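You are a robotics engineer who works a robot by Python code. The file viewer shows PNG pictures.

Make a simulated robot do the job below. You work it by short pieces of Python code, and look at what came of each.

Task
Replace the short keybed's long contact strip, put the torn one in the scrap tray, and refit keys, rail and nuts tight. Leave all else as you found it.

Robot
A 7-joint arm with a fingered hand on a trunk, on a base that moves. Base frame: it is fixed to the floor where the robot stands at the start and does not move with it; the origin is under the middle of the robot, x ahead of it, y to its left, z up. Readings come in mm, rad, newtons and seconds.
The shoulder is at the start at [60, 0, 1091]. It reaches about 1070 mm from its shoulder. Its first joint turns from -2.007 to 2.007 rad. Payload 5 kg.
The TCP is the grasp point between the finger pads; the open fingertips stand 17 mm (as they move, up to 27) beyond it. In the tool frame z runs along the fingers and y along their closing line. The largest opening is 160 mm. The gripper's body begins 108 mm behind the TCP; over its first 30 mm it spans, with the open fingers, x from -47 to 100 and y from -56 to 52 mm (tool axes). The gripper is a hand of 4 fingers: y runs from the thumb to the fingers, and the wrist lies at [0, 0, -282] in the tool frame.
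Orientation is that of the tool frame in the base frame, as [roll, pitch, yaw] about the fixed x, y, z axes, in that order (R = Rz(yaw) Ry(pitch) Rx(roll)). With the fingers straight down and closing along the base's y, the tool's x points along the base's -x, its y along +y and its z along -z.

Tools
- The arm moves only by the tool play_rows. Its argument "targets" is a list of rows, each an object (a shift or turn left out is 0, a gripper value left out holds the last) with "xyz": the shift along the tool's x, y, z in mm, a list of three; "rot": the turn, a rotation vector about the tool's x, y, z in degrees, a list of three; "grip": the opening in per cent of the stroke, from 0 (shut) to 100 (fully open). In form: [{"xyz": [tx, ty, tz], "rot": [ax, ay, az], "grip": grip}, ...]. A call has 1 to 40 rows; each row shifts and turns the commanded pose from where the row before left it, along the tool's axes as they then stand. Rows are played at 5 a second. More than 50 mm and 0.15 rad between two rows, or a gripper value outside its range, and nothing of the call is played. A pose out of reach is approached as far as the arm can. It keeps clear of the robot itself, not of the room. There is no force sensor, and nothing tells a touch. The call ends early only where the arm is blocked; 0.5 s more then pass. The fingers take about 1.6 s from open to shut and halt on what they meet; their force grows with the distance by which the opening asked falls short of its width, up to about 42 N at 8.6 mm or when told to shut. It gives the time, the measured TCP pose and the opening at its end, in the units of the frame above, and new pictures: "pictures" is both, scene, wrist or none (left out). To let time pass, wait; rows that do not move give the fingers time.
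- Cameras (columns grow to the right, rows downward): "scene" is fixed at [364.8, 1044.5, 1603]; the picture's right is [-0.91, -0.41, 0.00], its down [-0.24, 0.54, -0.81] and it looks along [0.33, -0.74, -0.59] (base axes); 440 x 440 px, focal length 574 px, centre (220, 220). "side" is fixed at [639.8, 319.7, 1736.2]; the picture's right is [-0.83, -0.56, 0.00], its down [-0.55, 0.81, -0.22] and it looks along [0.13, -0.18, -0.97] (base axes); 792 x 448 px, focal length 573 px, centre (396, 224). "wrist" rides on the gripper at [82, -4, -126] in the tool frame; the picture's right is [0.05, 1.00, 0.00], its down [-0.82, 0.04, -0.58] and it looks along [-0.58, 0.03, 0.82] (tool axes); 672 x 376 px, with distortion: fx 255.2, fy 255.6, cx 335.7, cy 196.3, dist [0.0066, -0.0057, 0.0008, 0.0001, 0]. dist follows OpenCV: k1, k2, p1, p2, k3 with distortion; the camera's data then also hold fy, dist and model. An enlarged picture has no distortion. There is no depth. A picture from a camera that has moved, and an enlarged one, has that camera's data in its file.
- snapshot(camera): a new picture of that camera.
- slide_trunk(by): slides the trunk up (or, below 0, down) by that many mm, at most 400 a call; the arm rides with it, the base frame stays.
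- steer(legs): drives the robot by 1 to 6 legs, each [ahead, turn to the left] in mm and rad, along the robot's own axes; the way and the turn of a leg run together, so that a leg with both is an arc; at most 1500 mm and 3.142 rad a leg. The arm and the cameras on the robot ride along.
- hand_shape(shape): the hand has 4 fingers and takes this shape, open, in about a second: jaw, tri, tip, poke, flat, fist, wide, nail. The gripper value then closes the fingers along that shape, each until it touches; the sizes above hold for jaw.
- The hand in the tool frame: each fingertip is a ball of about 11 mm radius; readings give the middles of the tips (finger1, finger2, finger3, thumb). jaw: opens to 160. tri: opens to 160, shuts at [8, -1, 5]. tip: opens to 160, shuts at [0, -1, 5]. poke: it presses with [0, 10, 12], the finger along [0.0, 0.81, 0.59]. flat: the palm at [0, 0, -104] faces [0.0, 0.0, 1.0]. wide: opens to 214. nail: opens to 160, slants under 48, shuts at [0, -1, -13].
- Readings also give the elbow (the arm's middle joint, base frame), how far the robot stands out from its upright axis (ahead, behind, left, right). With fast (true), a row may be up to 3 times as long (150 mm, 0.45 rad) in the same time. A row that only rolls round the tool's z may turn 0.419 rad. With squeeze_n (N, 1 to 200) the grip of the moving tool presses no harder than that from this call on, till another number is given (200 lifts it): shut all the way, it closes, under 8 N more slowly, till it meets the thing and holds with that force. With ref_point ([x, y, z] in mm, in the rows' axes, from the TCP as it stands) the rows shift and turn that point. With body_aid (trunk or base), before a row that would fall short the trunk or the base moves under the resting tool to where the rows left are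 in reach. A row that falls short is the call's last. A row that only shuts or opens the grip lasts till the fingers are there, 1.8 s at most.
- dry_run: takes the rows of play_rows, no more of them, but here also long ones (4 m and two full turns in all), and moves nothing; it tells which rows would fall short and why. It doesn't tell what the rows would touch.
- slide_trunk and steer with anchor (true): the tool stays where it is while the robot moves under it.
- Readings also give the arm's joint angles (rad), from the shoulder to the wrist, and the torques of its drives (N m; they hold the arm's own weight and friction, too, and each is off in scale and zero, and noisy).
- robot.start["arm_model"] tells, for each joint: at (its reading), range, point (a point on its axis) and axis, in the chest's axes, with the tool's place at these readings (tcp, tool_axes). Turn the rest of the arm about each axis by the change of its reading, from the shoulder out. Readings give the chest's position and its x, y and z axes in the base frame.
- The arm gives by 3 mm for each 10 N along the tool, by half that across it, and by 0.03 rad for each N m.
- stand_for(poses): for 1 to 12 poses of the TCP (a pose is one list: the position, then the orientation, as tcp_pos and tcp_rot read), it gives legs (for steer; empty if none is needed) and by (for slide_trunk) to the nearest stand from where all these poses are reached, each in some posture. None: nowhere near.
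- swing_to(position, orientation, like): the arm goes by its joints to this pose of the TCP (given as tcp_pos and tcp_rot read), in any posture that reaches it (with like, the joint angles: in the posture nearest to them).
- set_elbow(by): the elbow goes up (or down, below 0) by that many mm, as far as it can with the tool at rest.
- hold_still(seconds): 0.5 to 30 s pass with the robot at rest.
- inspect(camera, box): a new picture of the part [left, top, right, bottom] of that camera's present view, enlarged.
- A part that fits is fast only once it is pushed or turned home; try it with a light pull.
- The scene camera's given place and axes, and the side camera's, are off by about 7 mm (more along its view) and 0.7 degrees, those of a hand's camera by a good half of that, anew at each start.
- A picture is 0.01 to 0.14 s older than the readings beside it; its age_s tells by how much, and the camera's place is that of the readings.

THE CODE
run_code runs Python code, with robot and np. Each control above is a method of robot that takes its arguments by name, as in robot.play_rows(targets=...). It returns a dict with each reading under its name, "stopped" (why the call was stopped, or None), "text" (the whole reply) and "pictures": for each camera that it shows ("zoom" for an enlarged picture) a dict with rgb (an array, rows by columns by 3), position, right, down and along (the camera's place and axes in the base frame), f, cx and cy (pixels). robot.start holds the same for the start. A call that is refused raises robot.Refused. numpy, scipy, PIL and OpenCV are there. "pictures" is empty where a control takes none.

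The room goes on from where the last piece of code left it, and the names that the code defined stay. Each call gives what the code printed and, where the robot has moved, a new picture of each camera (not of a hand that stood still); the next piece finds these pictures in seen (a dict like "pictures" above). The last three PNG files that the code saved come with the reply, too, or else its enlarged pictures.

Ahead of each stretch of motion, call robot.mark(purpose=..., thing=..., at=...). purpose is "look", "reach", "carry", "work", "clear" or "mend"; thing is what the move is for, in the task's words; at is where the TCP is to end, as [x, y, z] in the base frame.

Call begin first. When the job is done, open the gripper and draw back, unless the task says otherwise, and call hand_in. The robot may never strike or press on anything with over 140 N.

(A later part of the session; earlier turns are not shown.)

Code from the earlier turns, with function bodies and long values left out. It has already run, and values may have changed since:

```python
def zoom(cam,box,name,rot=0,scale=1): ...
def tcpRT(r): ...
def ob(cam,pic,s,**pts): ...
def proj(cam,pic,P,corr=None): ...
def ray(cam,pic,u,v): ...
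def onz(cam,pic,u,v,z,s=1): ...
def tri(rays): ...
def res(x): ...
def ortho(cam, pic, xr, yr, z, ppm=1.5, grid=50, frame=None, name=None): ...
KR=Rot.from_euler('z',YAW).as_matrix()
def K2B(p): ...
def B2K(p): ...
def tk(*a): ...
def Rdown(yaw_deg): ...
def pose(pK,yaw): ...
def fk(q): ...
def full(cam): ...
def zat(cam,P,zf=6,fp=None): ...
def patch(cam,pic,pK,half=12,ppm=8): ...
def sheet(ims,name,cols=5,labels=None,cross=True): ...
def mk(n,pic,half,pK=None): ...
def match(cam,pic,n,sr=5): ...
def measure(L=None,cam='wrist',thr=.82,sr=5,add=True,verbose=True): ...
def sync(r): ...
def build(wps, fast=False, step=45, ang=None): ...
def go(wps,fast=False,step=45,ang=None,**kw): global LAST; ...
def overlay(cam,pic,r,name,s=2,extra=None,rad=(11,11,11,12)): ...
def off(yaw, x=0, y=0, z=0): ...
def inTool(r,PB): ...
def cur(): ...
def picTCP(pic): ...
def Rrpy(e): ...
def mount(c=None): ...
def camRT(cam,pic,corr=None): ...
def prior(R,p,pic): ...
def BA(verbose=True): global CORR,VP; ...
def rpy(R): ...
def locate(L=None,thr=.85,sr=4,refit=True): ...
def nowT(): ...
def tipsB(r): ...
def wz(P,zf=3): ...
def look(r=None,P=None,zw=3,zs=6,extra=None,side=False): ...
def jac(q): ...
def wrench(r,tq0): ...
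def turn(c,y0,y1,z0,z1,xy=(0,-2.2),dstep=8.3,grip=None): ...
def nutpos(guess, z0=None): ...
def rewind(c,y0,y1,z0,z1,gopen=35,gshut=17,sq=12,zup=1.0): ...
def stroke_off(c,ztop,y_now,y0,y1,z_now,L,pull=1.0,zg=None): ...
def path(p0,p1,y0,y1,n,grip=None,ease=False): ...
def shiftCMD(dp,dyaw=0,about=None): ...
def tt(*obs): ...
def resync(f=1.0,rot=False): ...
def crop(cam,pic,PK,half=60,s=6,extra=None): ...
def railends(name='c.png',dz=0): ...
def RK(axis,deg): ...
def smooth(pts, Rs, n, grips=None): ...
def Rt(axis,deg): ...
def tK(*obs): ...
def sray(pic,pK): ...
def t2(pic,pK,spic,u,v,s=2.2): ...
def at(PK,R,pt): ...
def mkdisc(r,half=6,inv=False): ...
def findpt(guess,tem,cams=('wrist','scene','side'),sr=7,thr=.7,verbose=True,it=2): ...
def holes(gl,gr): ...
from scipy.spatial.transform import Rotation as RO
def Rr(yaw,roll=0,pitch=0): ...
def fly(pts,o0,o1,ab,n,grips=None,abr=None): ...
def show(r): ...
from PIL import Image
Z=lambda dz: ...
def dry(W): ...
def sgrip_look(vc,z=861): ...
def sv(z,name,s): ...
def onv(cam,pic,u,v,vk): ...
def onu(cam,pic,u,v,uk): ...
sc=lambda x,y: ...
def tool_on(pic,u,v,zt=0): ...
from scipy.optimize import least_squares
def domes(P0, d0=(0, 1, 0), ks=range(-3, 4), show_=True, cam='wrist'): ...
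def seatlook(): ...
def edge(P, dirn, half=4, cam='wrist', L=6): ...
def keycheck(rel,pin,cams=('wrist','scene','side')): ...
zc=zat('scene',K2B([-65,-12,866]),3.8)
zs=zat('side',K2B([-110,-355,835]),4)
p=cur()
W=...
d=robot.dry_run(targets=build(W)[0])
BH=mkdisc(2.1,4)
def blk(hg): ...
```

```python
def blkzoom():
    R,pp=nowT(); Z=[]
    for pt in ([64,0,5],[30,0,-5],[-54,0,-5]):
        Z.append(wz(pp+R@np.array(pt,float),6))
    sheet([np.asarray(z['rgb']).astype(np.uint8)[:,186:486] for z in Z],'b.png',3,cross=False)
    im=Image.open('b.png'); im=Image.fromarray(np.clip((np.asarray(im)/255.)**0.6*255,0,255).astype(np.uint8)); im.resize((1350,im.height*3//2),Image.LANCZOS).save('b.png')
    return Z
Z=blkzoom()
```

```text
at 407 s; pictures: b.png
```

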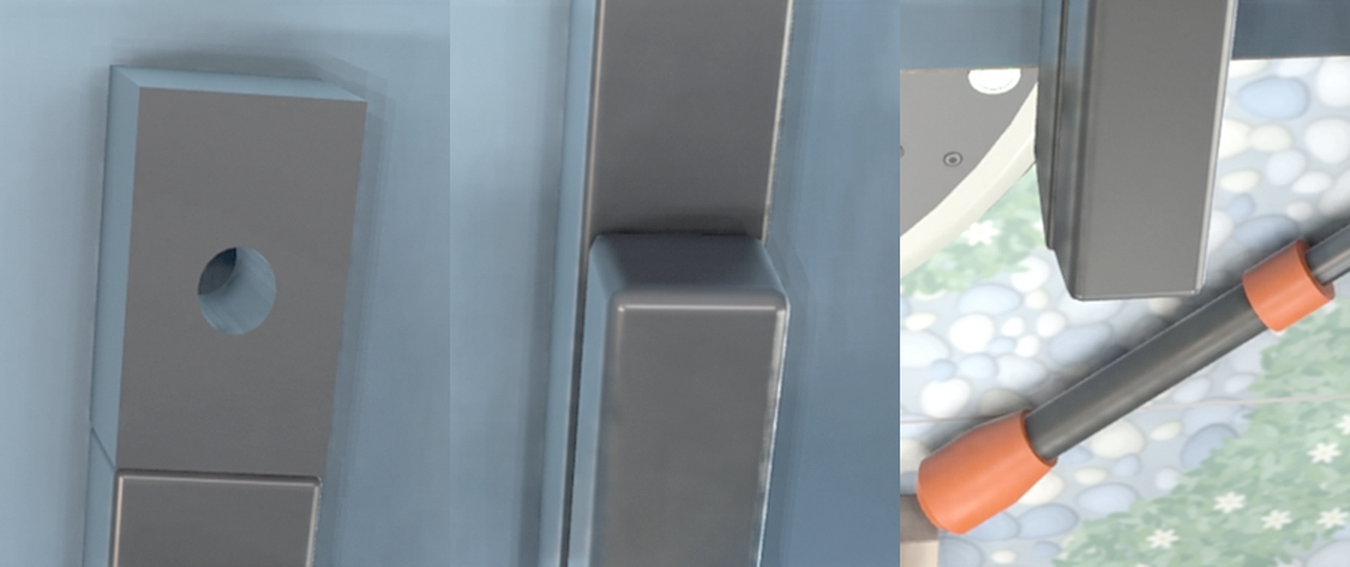

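```python
def bp(k,X,Y): return ((X-450*k)/1.5+186,Y/1.5)
def blkfit(Z,hole,rear,front):
    R,pp=nowT(); pk=B2K(pp)
    rays=[ray('wrist',Z[k],*bp(k,*px)) for k,px in enumerate((hole,rear,front))]
    rays=[(B2K(t),KR.T@d) for t,d in rays]
    def pts(x):
        Rk=RO.from_euler('zy',[x[3],-x[4]]).as_matrix()
        return [x[:3]+Rk@np.array(q) for q in ([0,0,0],[-34.1,0,10.3],[-118,0,10.3])]
    def res(x):
        o=[]
        for P,(t,d) in zip(pts(x),rays):
            q=P-t; o+=list(q-d*(q@d)/(d@d))
        return np.r_[o,x[4]*TILTW]
    s=least_squares(res,np.r_[pk+[64,0,-6],0,0]); x=s.x
    top=x[:3]+RO.from_euler('zy',[x[3],-x[4]]).as_matrix()@np.array([-(x[0]-pk[0]),0,10.3])
    print('hole',x[:3],'rel',x[:3]-pk,'yaw',np.degrees(x[3]),'tail up',np.degrees(x[4]),'top at pinch rel',top-pk,'rms',np.sqrt((s.fun**2).mean()))
    return x
TILTW=200
x=blkfit(Z,(237,291),(700,299),(1140,298))
```

```text
hole [ -53.63 -323.8   831.84] rel [63.93 -0.19 -4.23] yaw 0.28741048722722873 tail up 0.0012273427912891867 top at pinch rel [ 0.   -0.51  6.07] rms 0.07519959308969117
at 407 s; pictures: none, as the robot has not moved
```

```python
p=cur(); Rg=Rr(-179.8,7,0)
r=go([(p+[0,-0.4,1.8],Rg,None,1),(None,None,None,1)])
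p=cur()
robot.mark(purpose='carry',thing='black key A#',at=[float(a) for a in K2B([-44.6,-27,870.5])])
r=go([(None,None,0,1),(p+[0,0,3],None,None,1),(p+[0,0,9],None,None,1),(p+[0,0,18],None,None,1)],squeeze_n=7)
Z=blkzoom()
R,pp=nowT(); h,ht=blk(B2K(pp)+[64,0,-6])
sv(zat('scene',pp,5),'a.png',2.2)
```

```text
t 407.5 K [-117.23 -323.34  838.7 ] rpy [   6.68    0.17 -179.91] w 13.9 stop None
  q [ 1.07  0.48  0.23  2.07 -0.56  0.69  1.32] tq [  0.38 -31.04  -1.78  -8.57  -0.15   0.11  -0.23] tips [[29.5, 125.4, -14.8], [0.0, 17.3, -12.2], [-29.5, 124.8, -15.1], [-0.3, -19.5, -14.5]]
  rows 2 err K [-0.43  2.16 -1.4 ] rot [ 0.32 -0.17 -0.11]
t 409.4 K [-117.26 -323.64  856.  ] rpy [   6.68    0.17 -179.91] w 2.8 stop None
  q [ 1.08  0.44  0.24  2.07 -0.55  0.73  1.28] tq [  0.73 -31.15  -1.62  -8.77  -0.12   0.1   -0.27] tips [[30.3, 100.1, 2.7], [0.5, 11.2, -12.3], [-29.9, 103.7, 1.5], [-0.8, -15.3, -13.9]]
  rows 4 err K [-0.46  1.86 -2.1 ] rot [ 0.32 -0.17 -0.11]
['wrist 0.41', 'scene 0.96', 'side 0.98'] [ -54.18 -322.36  849.18] True
hole in tool [63.49 -1.96  6.57] rel [63.5   1.28 -6.61] [   6.66    0.13 -179.92]
at 409 s; pictures: scene, wrist, side, b.png, a.png
```

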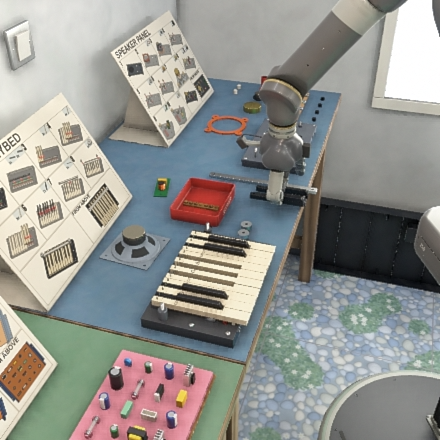

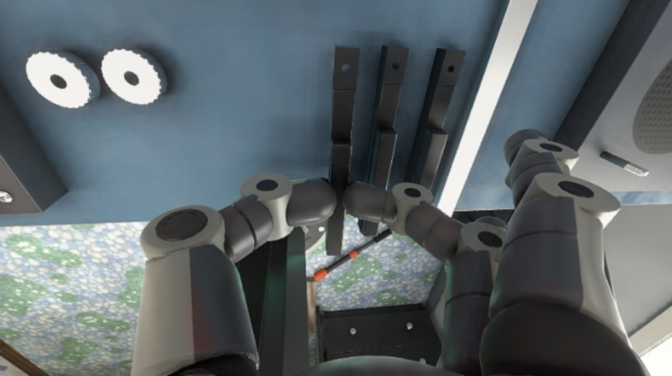

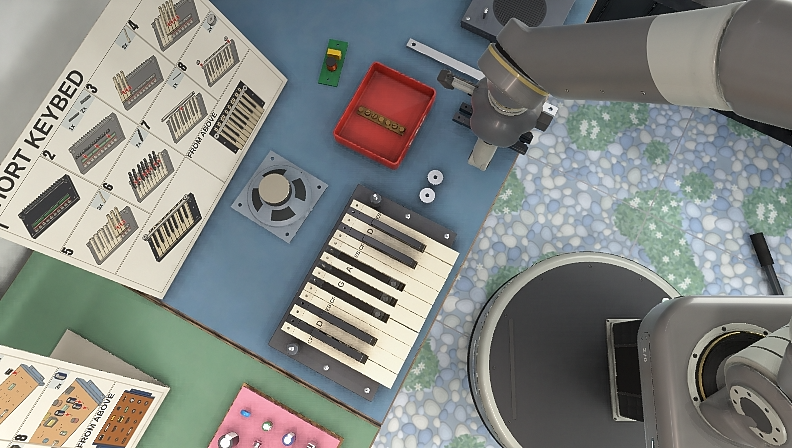

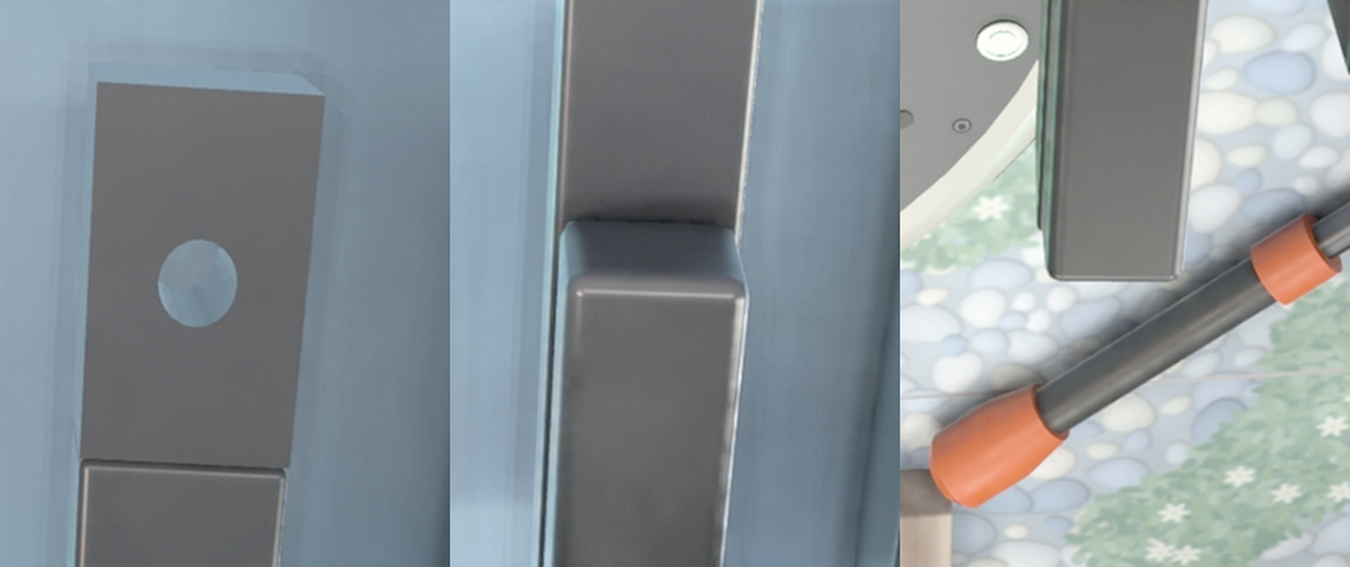

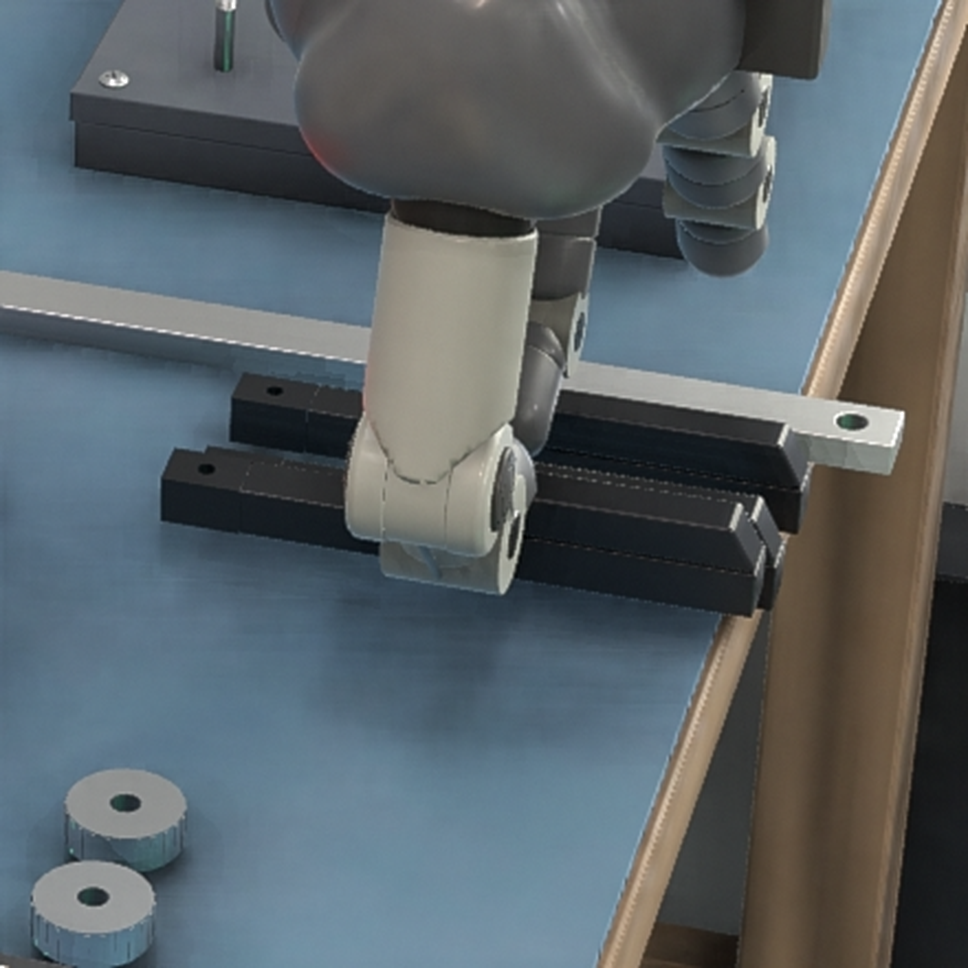

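```python
TILTW=3
x=blkfit(Z,(197.5,283),(658,282),(1114,280))
p=cur()
W=fly([p,(p[0]+2,p[1]+4,906),(-43.6,-29.6,906),(-43.6,-29.6,891.5)],(-179.8,7,0),(-180,5,0),(0.25,0.85),19)
d=robot.dry_run(targets=build(W)[0]); print(d['text'][:200])
if 'every row' in d['text']:
    r=go(W)
    locate(refit=False)
    Z=blkzoom()
    R,pp=nowT(); h,ht=blk(B2K(pp)+[63.5,1.3,-6.7])
    sv(zat('scene',K2B([-40,-27,876]),4.5),'a.png',2.3)
```

```text
hole [ -53.77 -322.59  849.22] rel [63.9   1.05 -6.58] yaw -0.2865973100644286 tail up -0.1588704009956345 top at pinch rel [0.03 1.37 3.9 ] rms 0.16249121505674546
every row is in reach
fingertips at the last pose, as now bent (base frame): [[789.0, 142.0, 897.0], [749.0, 228.0, 903.0], [730.0, 131.0, 898.0], [746.0, 254.0, 903.0]]
t 413.6 K [-44.09 -26.01 889.9 ] rpy [  4.85  -0.06 179.86] w 2.7 stop None
  q [ 0.58  0.49  0.38  1.89 -0.61  0.99  1.79] tq [  1.16 -32.57  -0.76  -9.61  -0.17   0.09  -0.25] tips [[29.6, 95.2, 4.7], [0.5, 11.2, -12.3], [-30.4, 96.8, 4.1], [-0.8, -15.3, -13.9]]
  rows 19 err K [-0.49  3.59 -1.6 ] rot [ 0.15  0.06 -0.14]
located by ['kFR', 'tD', 'tE', 'tF', 'tG', 'tA', 'tB', 'tC2', 'tD2', 'g9'] K [-44.27 -27.33 890.92] rpy [  4.87  -0.09 179.83] minus cmd [-0.67  2.27 -0.58]
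['wrist 0.35', 'scene 0.98', 'side 0.59'] [ 20.   -26.8  884.22] z assumed
hole in tool [64.28 -1.28  6.52] rel [64.27  0.53 -6.7 ] [  4.87  -0.09 179.83]
at 414 s; pictures: scene, wrist, side, b.png, a.png
```

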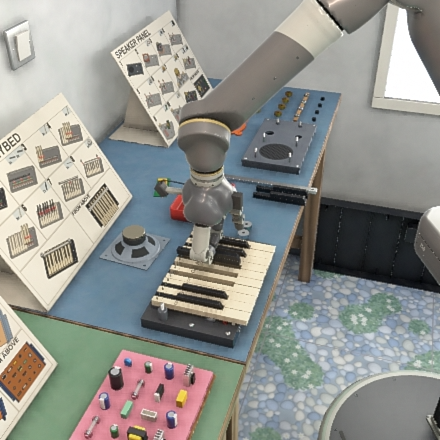

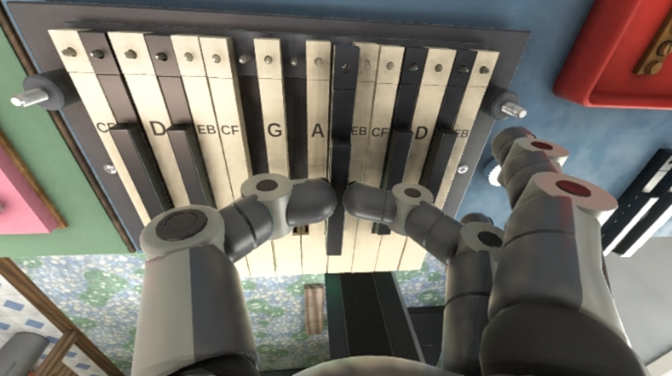

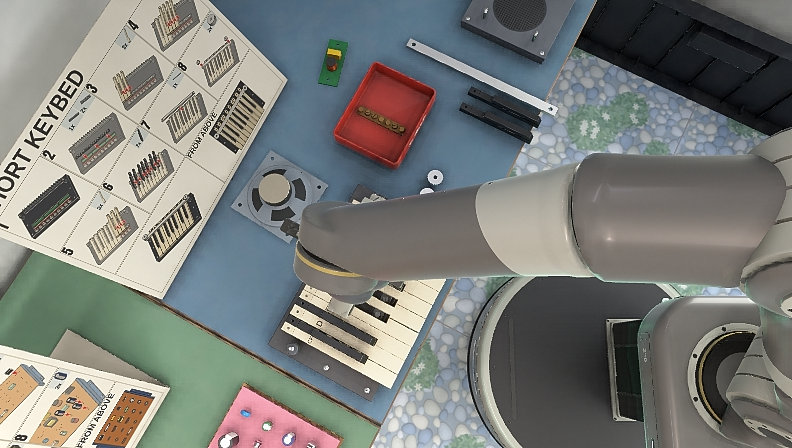

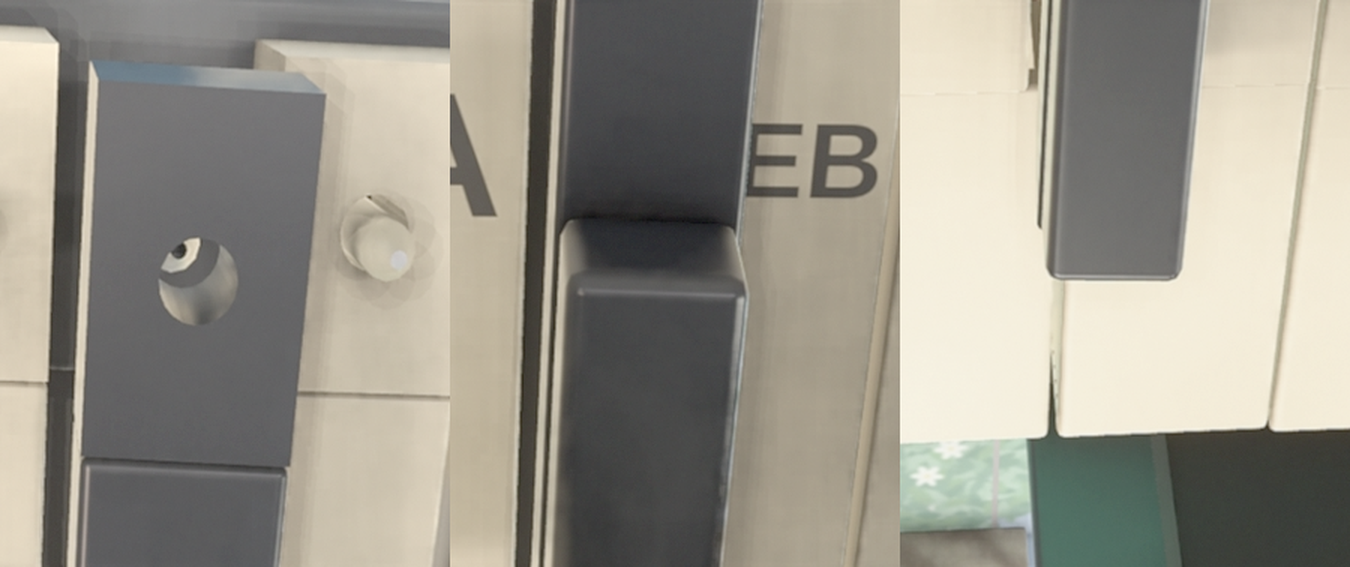

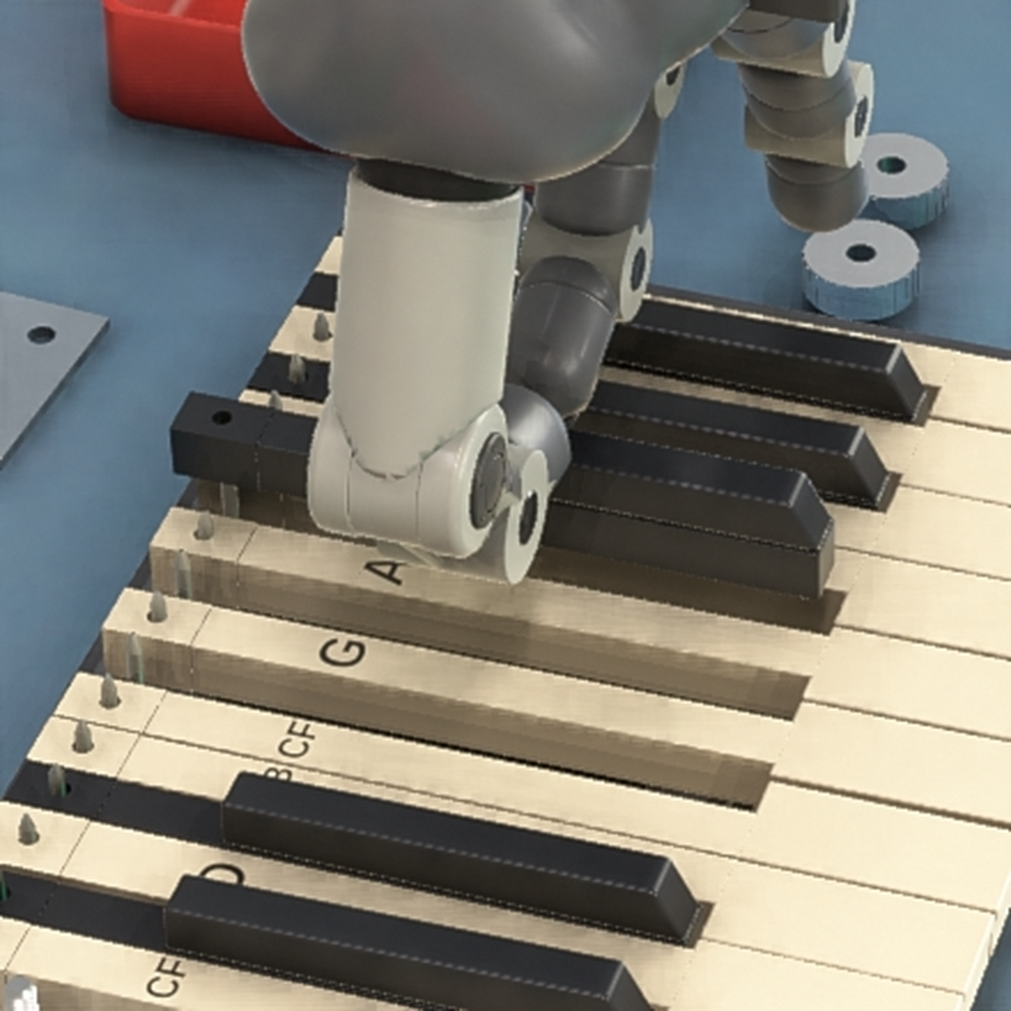

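```python
x=blkfit(Z,(198.5,281),(658,282),(1114,280))
print('pin seen',B2K(onz('wrist',Z[0],*bp(0,179,250),870.4)))
for u in (-20,-100): print(u,'A right',edge([u,-20.3,863.9],'v',2),'B left (scene)',edge([u,-34,863.9],'v',2,cam='scene'))
print('front centre v',x[1]-np.sin(x[3])*120)
```

```text
hole [ 19.75 -26.46 884.4 ] rel [64.01  0.87 -6.52] yaw -0.4068060997662523 tail up -0.2806981096995928 top at pinch rel [0.05 1.32 4.1 ] rms 0.11378607072418949
pin seen [ 19.25 -27.31 870.4 ]
-20 A right (-22.06, -15.2) B left (scene) (-35.72, -0.2)
-100 A right (-21.86, -14.2) B left (scene) (-35.44, -1.3)
front centre v -25.60746126415936
at 414 s; pictures: 1967_zoom.png, 1969_zoom.png, 1970_zoom.png
```

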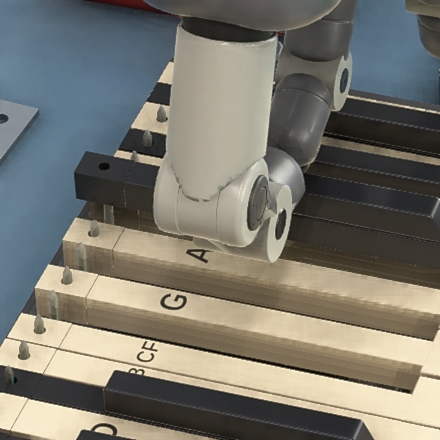

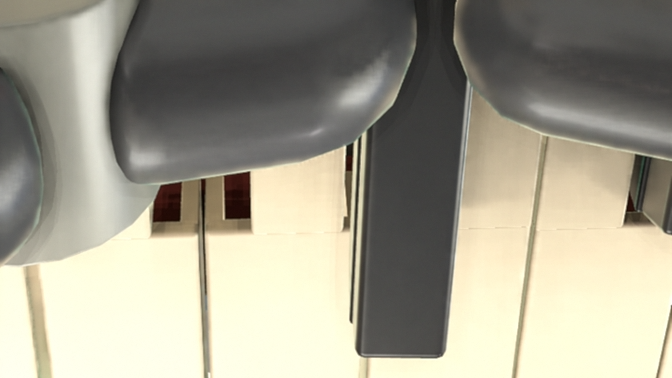

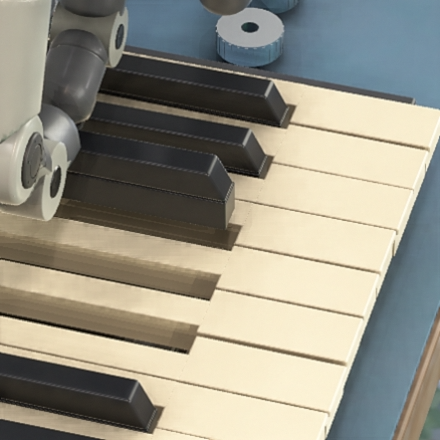

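```python
p=cur(); Rg=Rr(-179.65,5,0)
W=[(p+[-0.5,-1.0,-dz],Rg,None,1) for dz in (0.4,2,4.5,8,12,15.5,18.2,19.8)]
r=go(W)
locate(refit=False)
Z=blkzoom(); sv(zat('scene',K2B([-40,-27,866]),4.5),'a.png',2.3)
```

```text
t 415.5 K [-44.39 -30.4  871.1 ] rpy [   4.96    0.   -179.51] w 3.1 stop None
  q [ 0.57  0.52  0.37  1.9  -0.62  0.94  1.81] tq [ -0.15 -31.17  -0.99  -8.72  -0.21   0.18  -0.16] tips [[29.6, 95.2, 4.7], [0.1, 12.4, -10.8], [-30.5, 94.5, 5.1], [-0.8, -15.3, -13.9]]
  rows 8 err K [-0.29  0.2  -0.6 ] rot [0.04 0.   0.14]
located by ['kFR', 'tE', 'tF', 'tG', 'tA', 'tB', 'tC2', 'tD2', 'g9'] K [-45.03 -29.54 870.74] rpy [   4.97   -0.01 -179.53] minus cmd [-0.93  1.06 -0.96]
at 416 s; pictures: scene, wrist, side, b.png, a.png
```

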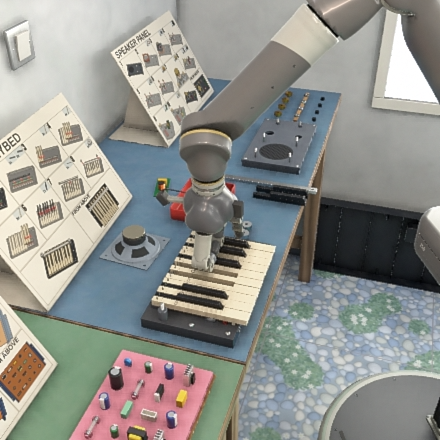

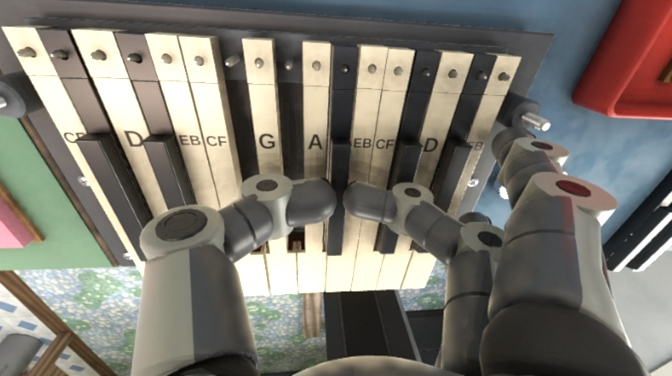

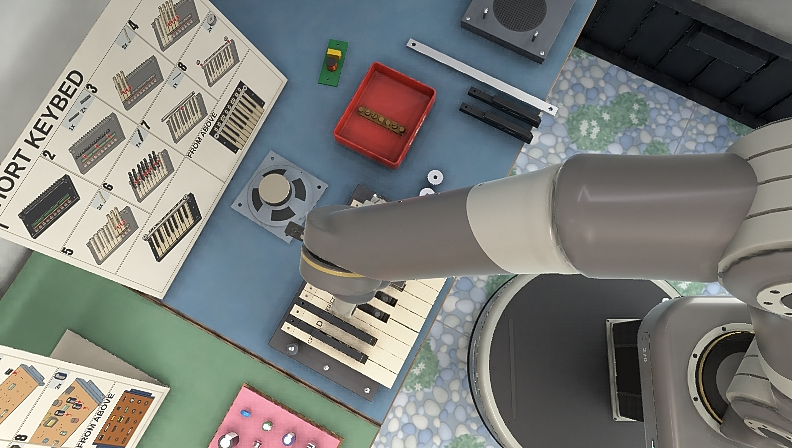

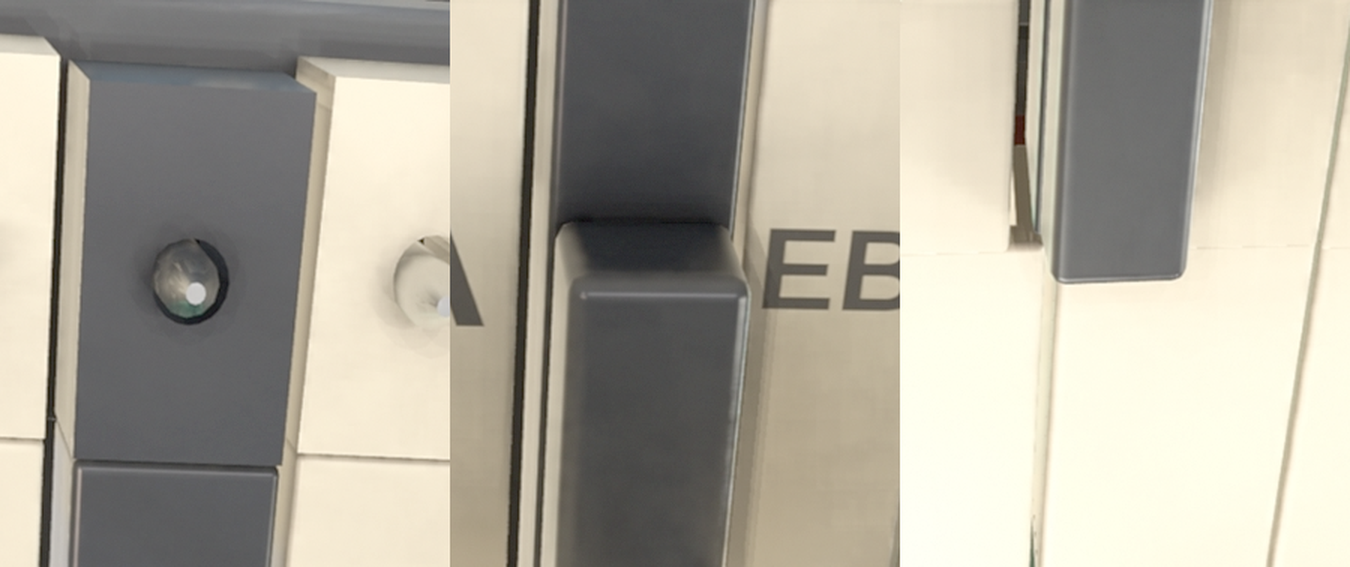

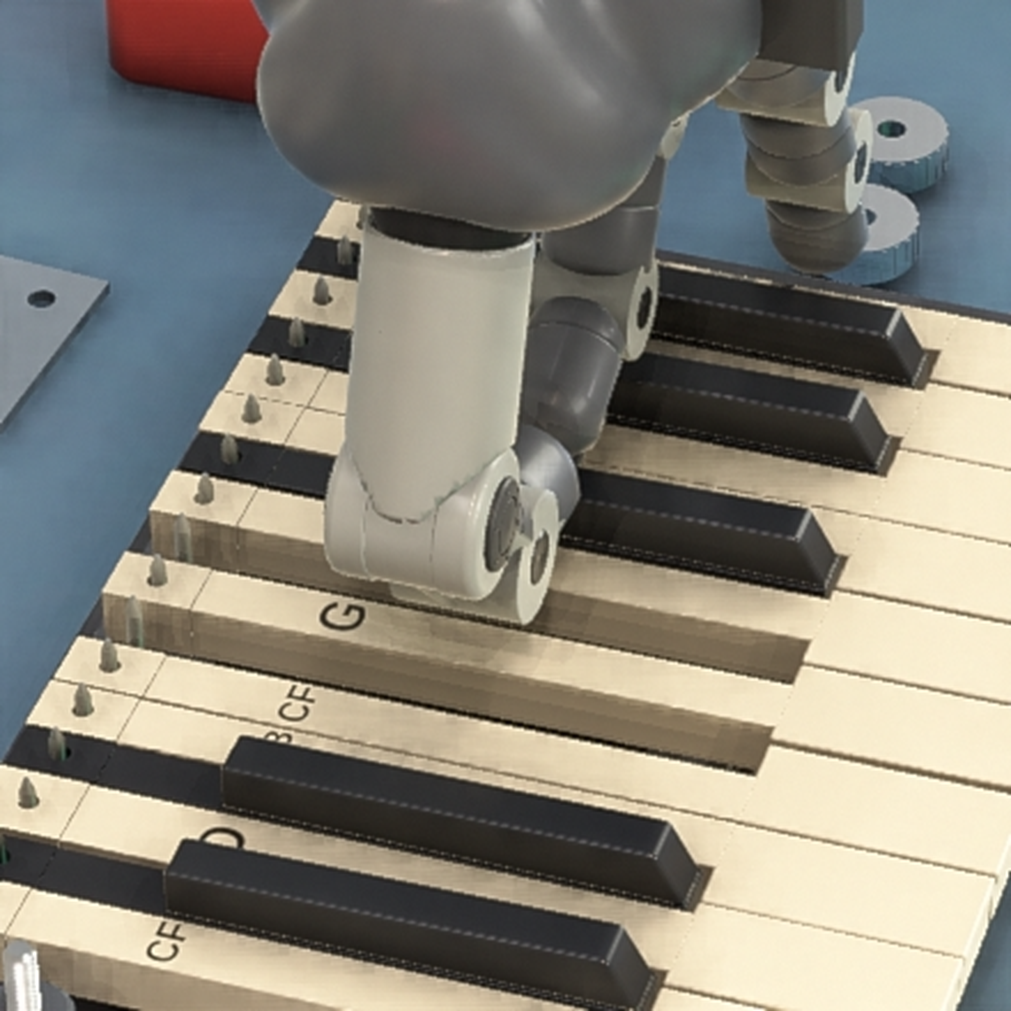

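```python
zs=zat('side',K2B([-90,-520,840]),4); ortho('side',zs,(-190,10),(-600,-440),845,4,20,K2B,'c.png')
p=cur()
r=go([(p+[0,0,-0.4],None,None,1),(None,None,13,1)])
robot.mark(purpose='reach',thing='black key G#',at=[float(a) for a in K2B([-118.3,-352.9,838.1])])
p=cur()
W=fly([p,p+[-1,-5,28],(-117.4,-354,890),(-117.6,-354.4,840.1)],(-179.65,5,0),(-179.95,7,0),(0.1,0.8),16)
d=robot.dry_run(targets=build(W)[0]); print(d['text'][:200])
if 'every row' in d['text']:
    r=go(W)
    Z=blkzoom()
    h,ht=blk([-54.2,-352.6,832])
    sv(zat('scene',K2B([-40,-27,866]),4.5),'a.png',2.3)
```

```text
t 417.0 K [-44.69 -30.37 870.7 ] rpy [   4.96    0.   -179.57] w 12.9 stop None
  q [ 0.57  0.52  0.37  1.9  -0.62  0.93  1.81] tq [  0.55 -33.17  -0.49  -9.17  -0.18   0.2   -0.25] tips [[30.1, 122.3, -12.0], [0.1, 16.5, -10.7], [-30.1, 119.9, -10.0], [0.2, -20.0, -14.4]]
  rows 2 err K [-0.59  0.23 -0.6 ] rot [0.04 0.   0.08]
every row is in reach
fingertips at the last pose, as now bent (base frame): [[755.0, -209.0, 865.0], [713.0, -109.0, 851.0], [695.0, -213.0, 862.0], [709.0, -73.0, 850.0]]
t 420.6 K [-118.53 -353.29  836.8 ] rpy [   6.68   -0.11 -179.74] w 13.0 stop None
  q [ 1.12  0.5   0.22  2.04 -0.56  0.7   1.24] tq [  0.16 -32.78  -1.74  -8.48  -0.22  -0.06  -0.24] tips [[29.6, 124.1, -12.6], [0.1, 16.5, -10.7], [-29.9, 124.8, -15.7], [0.2, -20.0, -14.4]]
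  rows 16 err K [-0.93  1.11 -3.3 ] rot [0.32 0.12 0.21]
['wrist 0.61', 'scene 0.96', 'side 0.98'] [ -53.77 -352.5   831.56] True
hole in tool [64.65 -1.38  5.25] rel [64.64  1.08 -5.47] [   6.67   -0.08 -179.72]
at 421 s; pictures: scene, wrist, side, c.png, b.png, a.png
```

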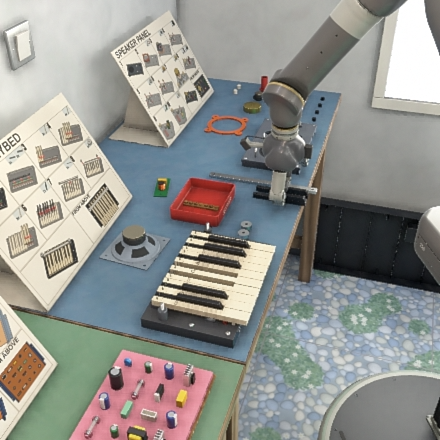

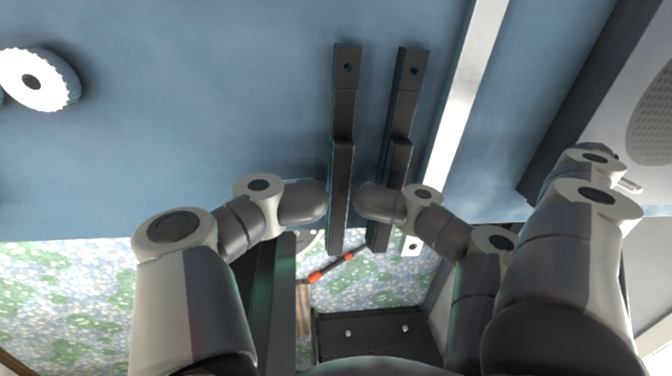

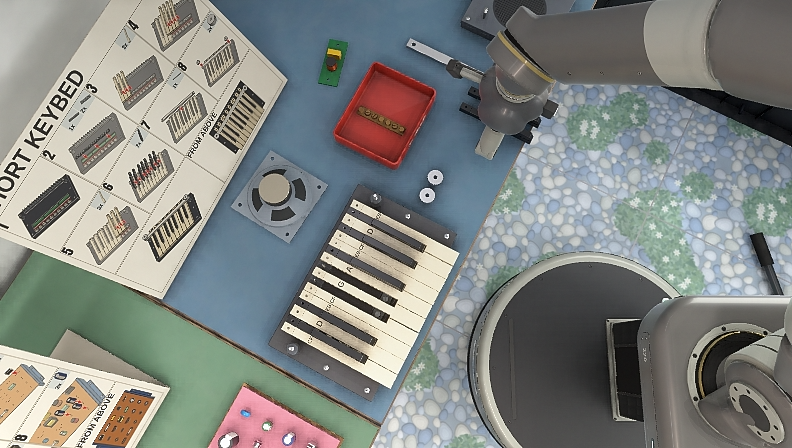

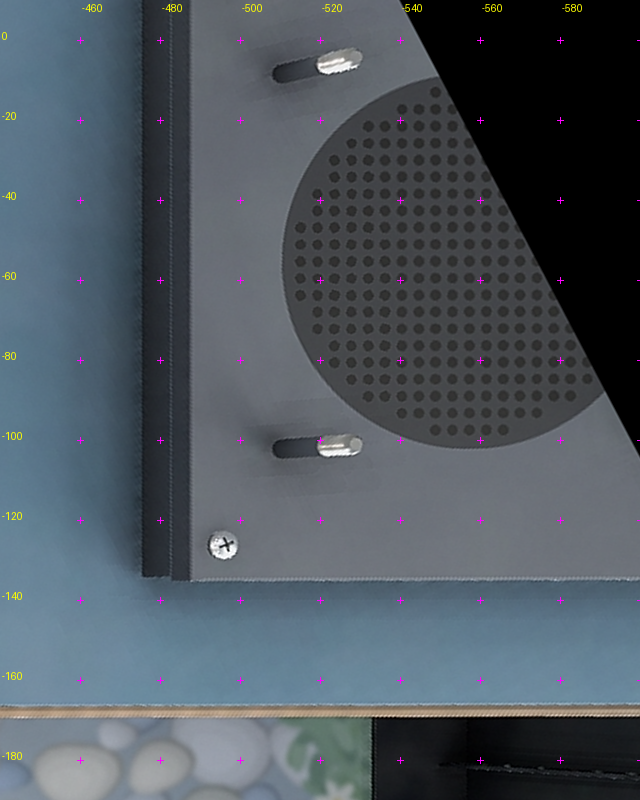

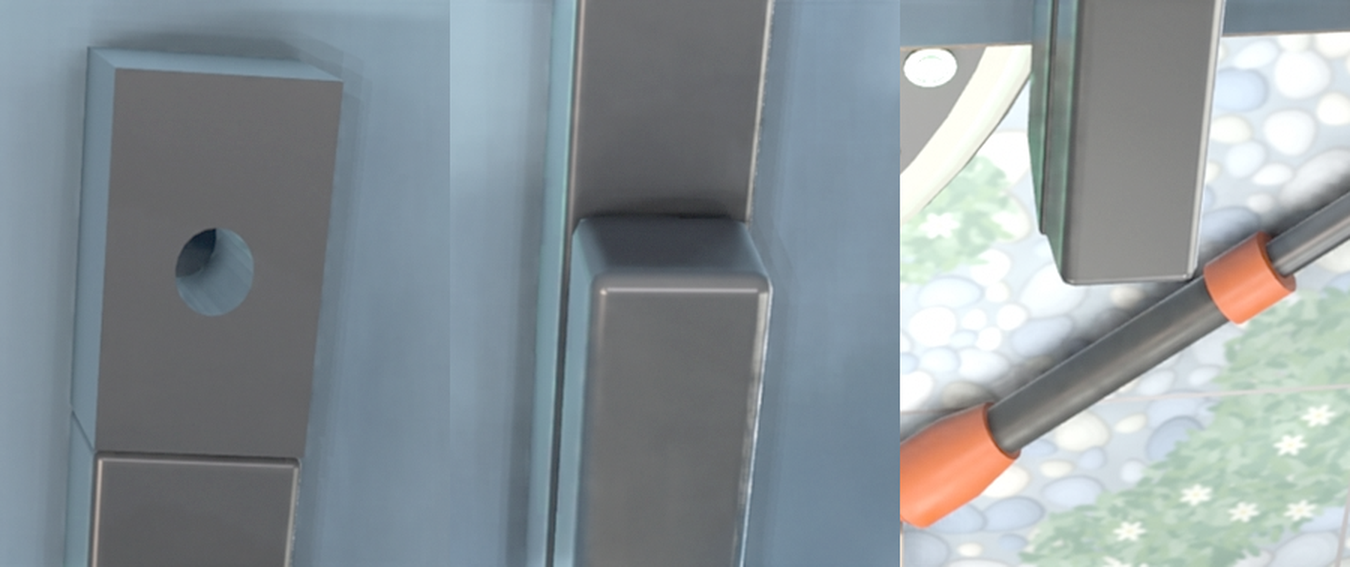

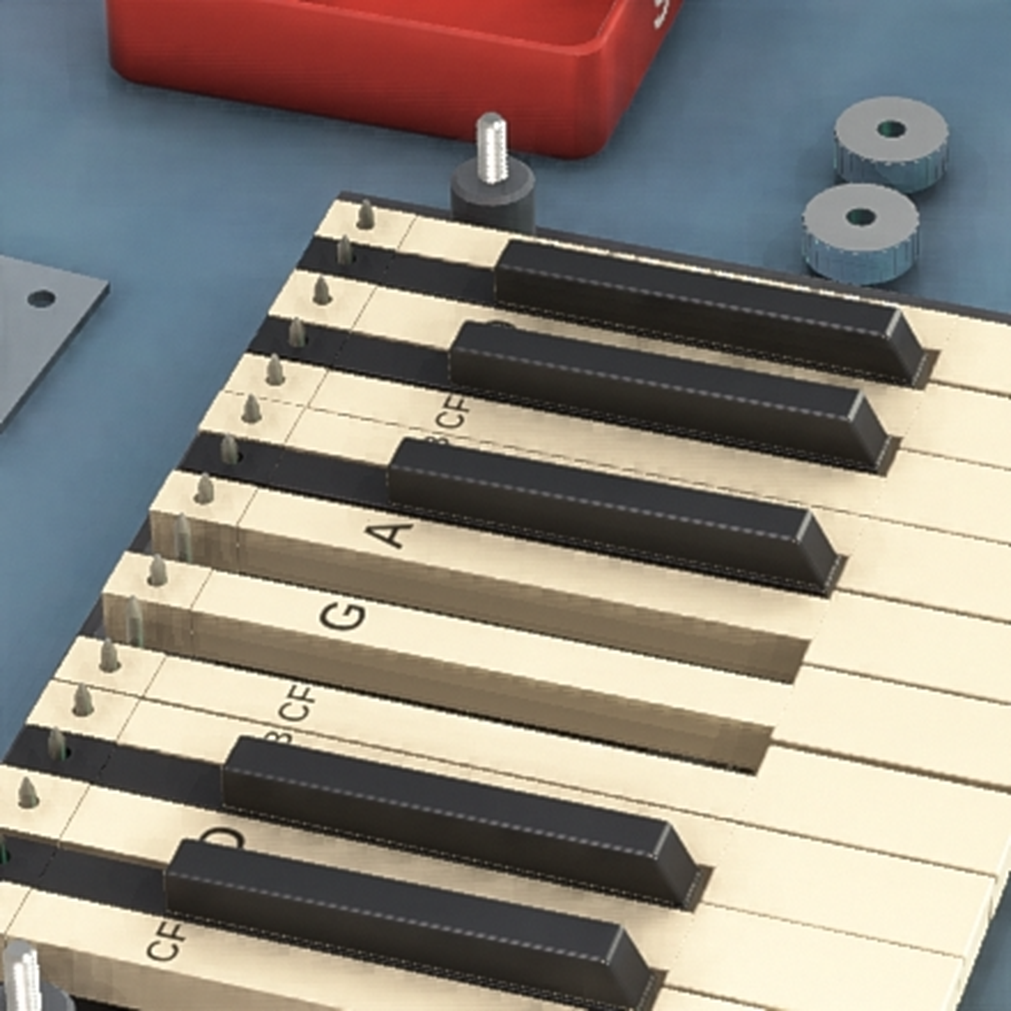

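```python
TILTW=200
x=blkfit(Z,(214.5,272),(680,280),(1130,282))
R,pp=nowT(); pk=B2K(pp); dep=x[2]+10.3-pk[2]; dv=x[1]-np.sin(x[3])*64-pk[1]; print(dep,dv)
p=cur()
W=[(None,None,0,1)]
if abs(dep-4.0)>0.5 or abs(dv)>1: W=[(p+[0,dv,dep-4.1],None,None,1),(None,None,None,1)]+W; p=p+[0,dv,dep-4.1]
robot.mark(purpose='carry',thing='black key G#',at=[float(a) for a in K2B([-44.6,-2,877])])
r=go(W+[(p+[0,0,3],None,None,1),(p+[0,0,9],None,None,1),(p+[0,0,18],None,None,1)],squeeze_n=7)
if 2<r['width']<5.5:
    p=cur()
    W=fly([p,(p[0]+2,p[1]+4,906),(-43.9,-4.0,906),(-43.9,-4.0,891.5)],(-179.95,7,0),(-179.7,7,0),(0.25,0.85),20)
    r=go(W)
    locate(refit=False)
    Z=blkzoom()
    R,pp=nowT(); h,ht=blk(B2K(pp)+[64,1.1,-6.6])
    sv(zat('scene',K2B([-40,-1,876]),4.5),'a.png',2.3)
```

```text
hole [ -53.72 -352.99  831.91] rel [64.69  0.58 -5.13] yaw 0.13596980157242486 tail up -0.0014237729557045515 top at pinch rel [0.   0.43 5.18] rms 0.09416587251802845
5.17349136632356 0.43194058844852634
t 422.8 K [-117.31 -352.32  856.4 ] rpy [   6.68    0.   -179.74] w 2.7 stop None
  q [ 1.15  0.46  0.26  2.03 -0.56  0.75  1.23] tq [  0.04 -30.87  -1.56  -9.18  -0.21   0.15  -0.2 ] tips [[29.5, 107.0, -1.1], [0.3, 11.4, -9.4], [-30.3, 99.5, 2.0], [0.3, -16.6, -14.0]]
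  rows 6 err K [ 0.29  1.65 -2.77] rot [0.32 0.   0.21]
t 427.1 K [-44.71  -2.29 890.3 ] rpy [   6.85   -0.06 -179.74] w 0.0 stop None
  q [ 0.52  0.51  0.4   1.87 -0.68  1.02  1.87] tq [  0.92 -33.92  -0.79  -9.37  -0.25   0.21  -0.22] tips [[30.6, 94.2, 3.6], [0.2, 5.9, -12.8], [-30.4, 94.2, 4.1], [0.8, -12.1, -14.8]]
  rows 20 err K [-0.81  1.71 -1.2 ] rot [ 0.15  0.06 -0.04]
located by ['tD', 'tE', 'tF', 'tG', 'tA', 'tB', 'tC2'] K [-45.12  -2.61 889.92] rpy [   6.91   -0.04 -179.84] minus cmd [-1.22  1.39 -1.58]
['wrist 0.00', 'scene 0.40', 'side 0.00'] [ 18.88  -1.51 883.32] False
hole in tool [64.01 -1.7   6.39] rel [64.   1.1 -6.6] [   6.91   -0.04 -179.84]
at 427 s; pictures: scene, wrist, side, b.png, a.png
```

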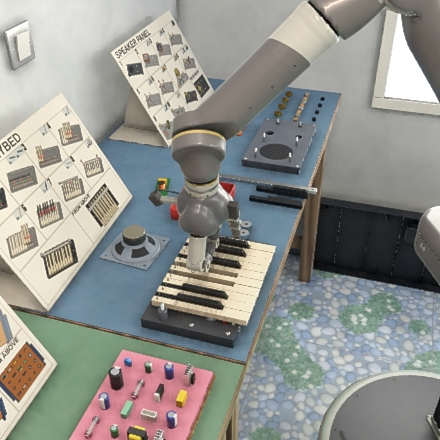

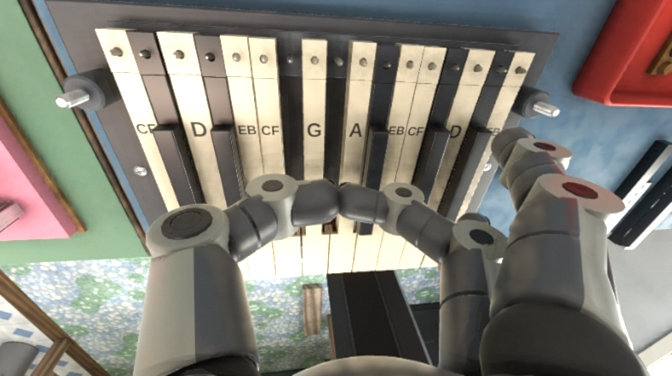

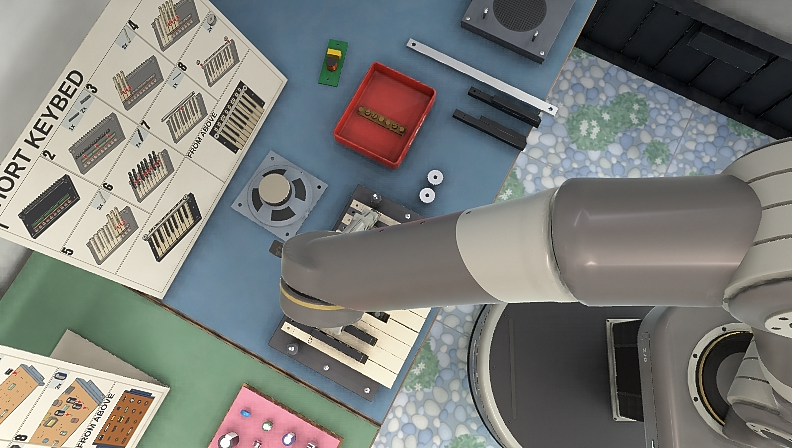

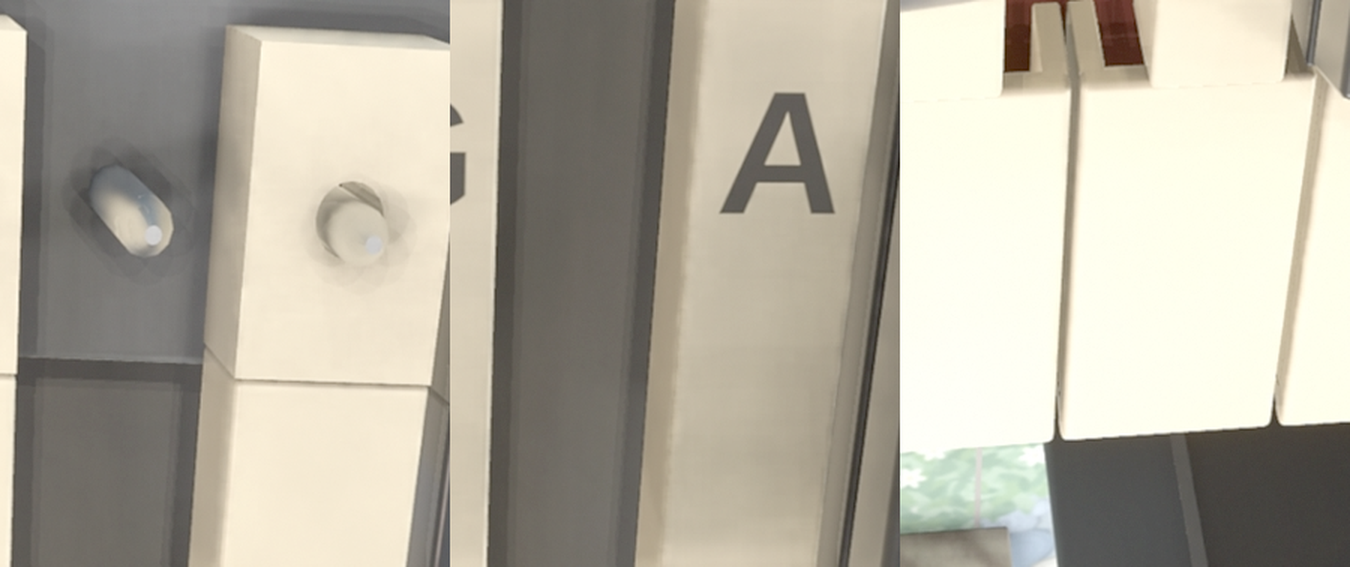

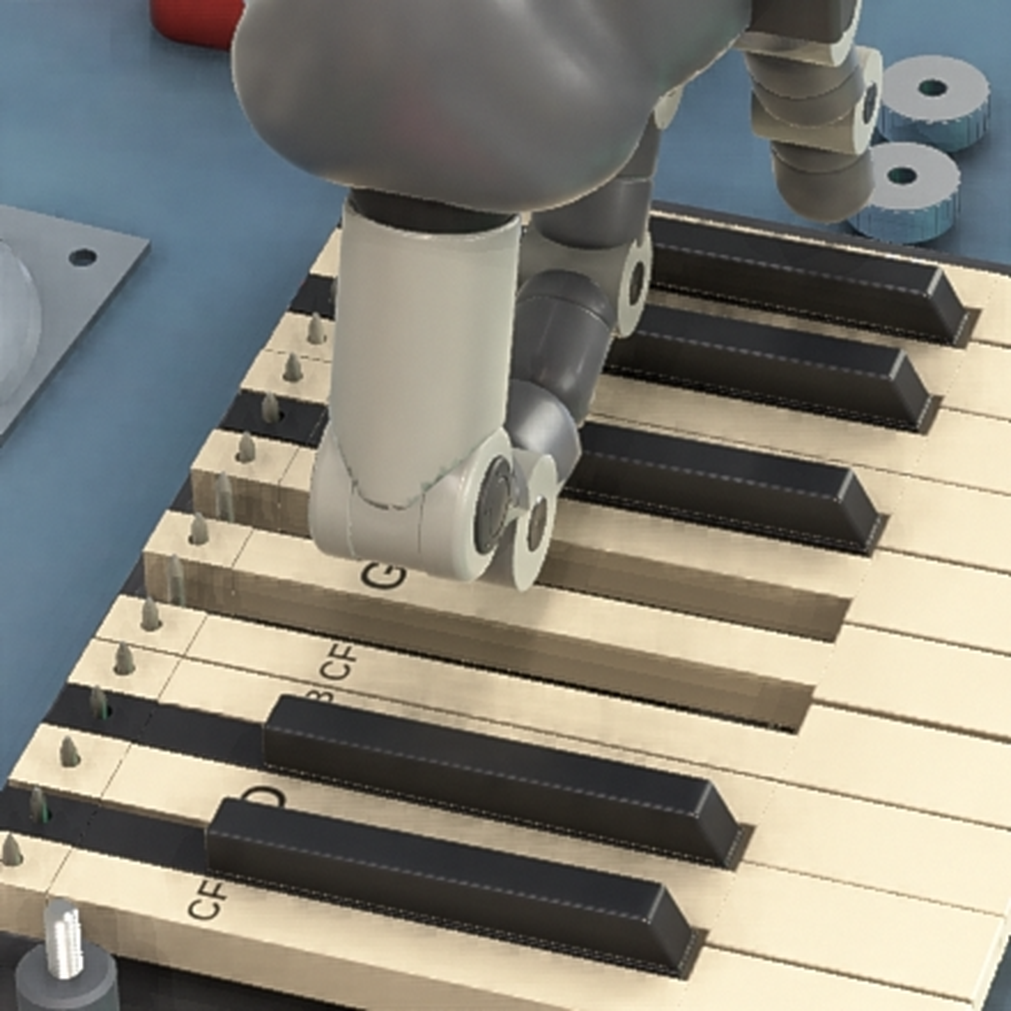

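```python
zs=zat('side',K2B([-110,-350,830]),4.5); zc=zat('scene',K2B([-110,-345,830]),6)
ortho('side',zs,(-190,-35),(-410,-300),832,6,10,K2B,'b.png'); sv(zc,'a.png',2.4)
im=Image.open('b.png'); Image.fromarray(np.clip((np.asarray(im)/255.)**0.6*255,0,255).astype(np.uint8)).save('b.png')
im=Image.open('a.png'); Image.fromarray(np.clip((np.asarray(im)/255.)**0.6*255,0,255).astype(np.uint8)).save('a.png')
```

```text
at 427 s; pictures: b.png, a.png
```

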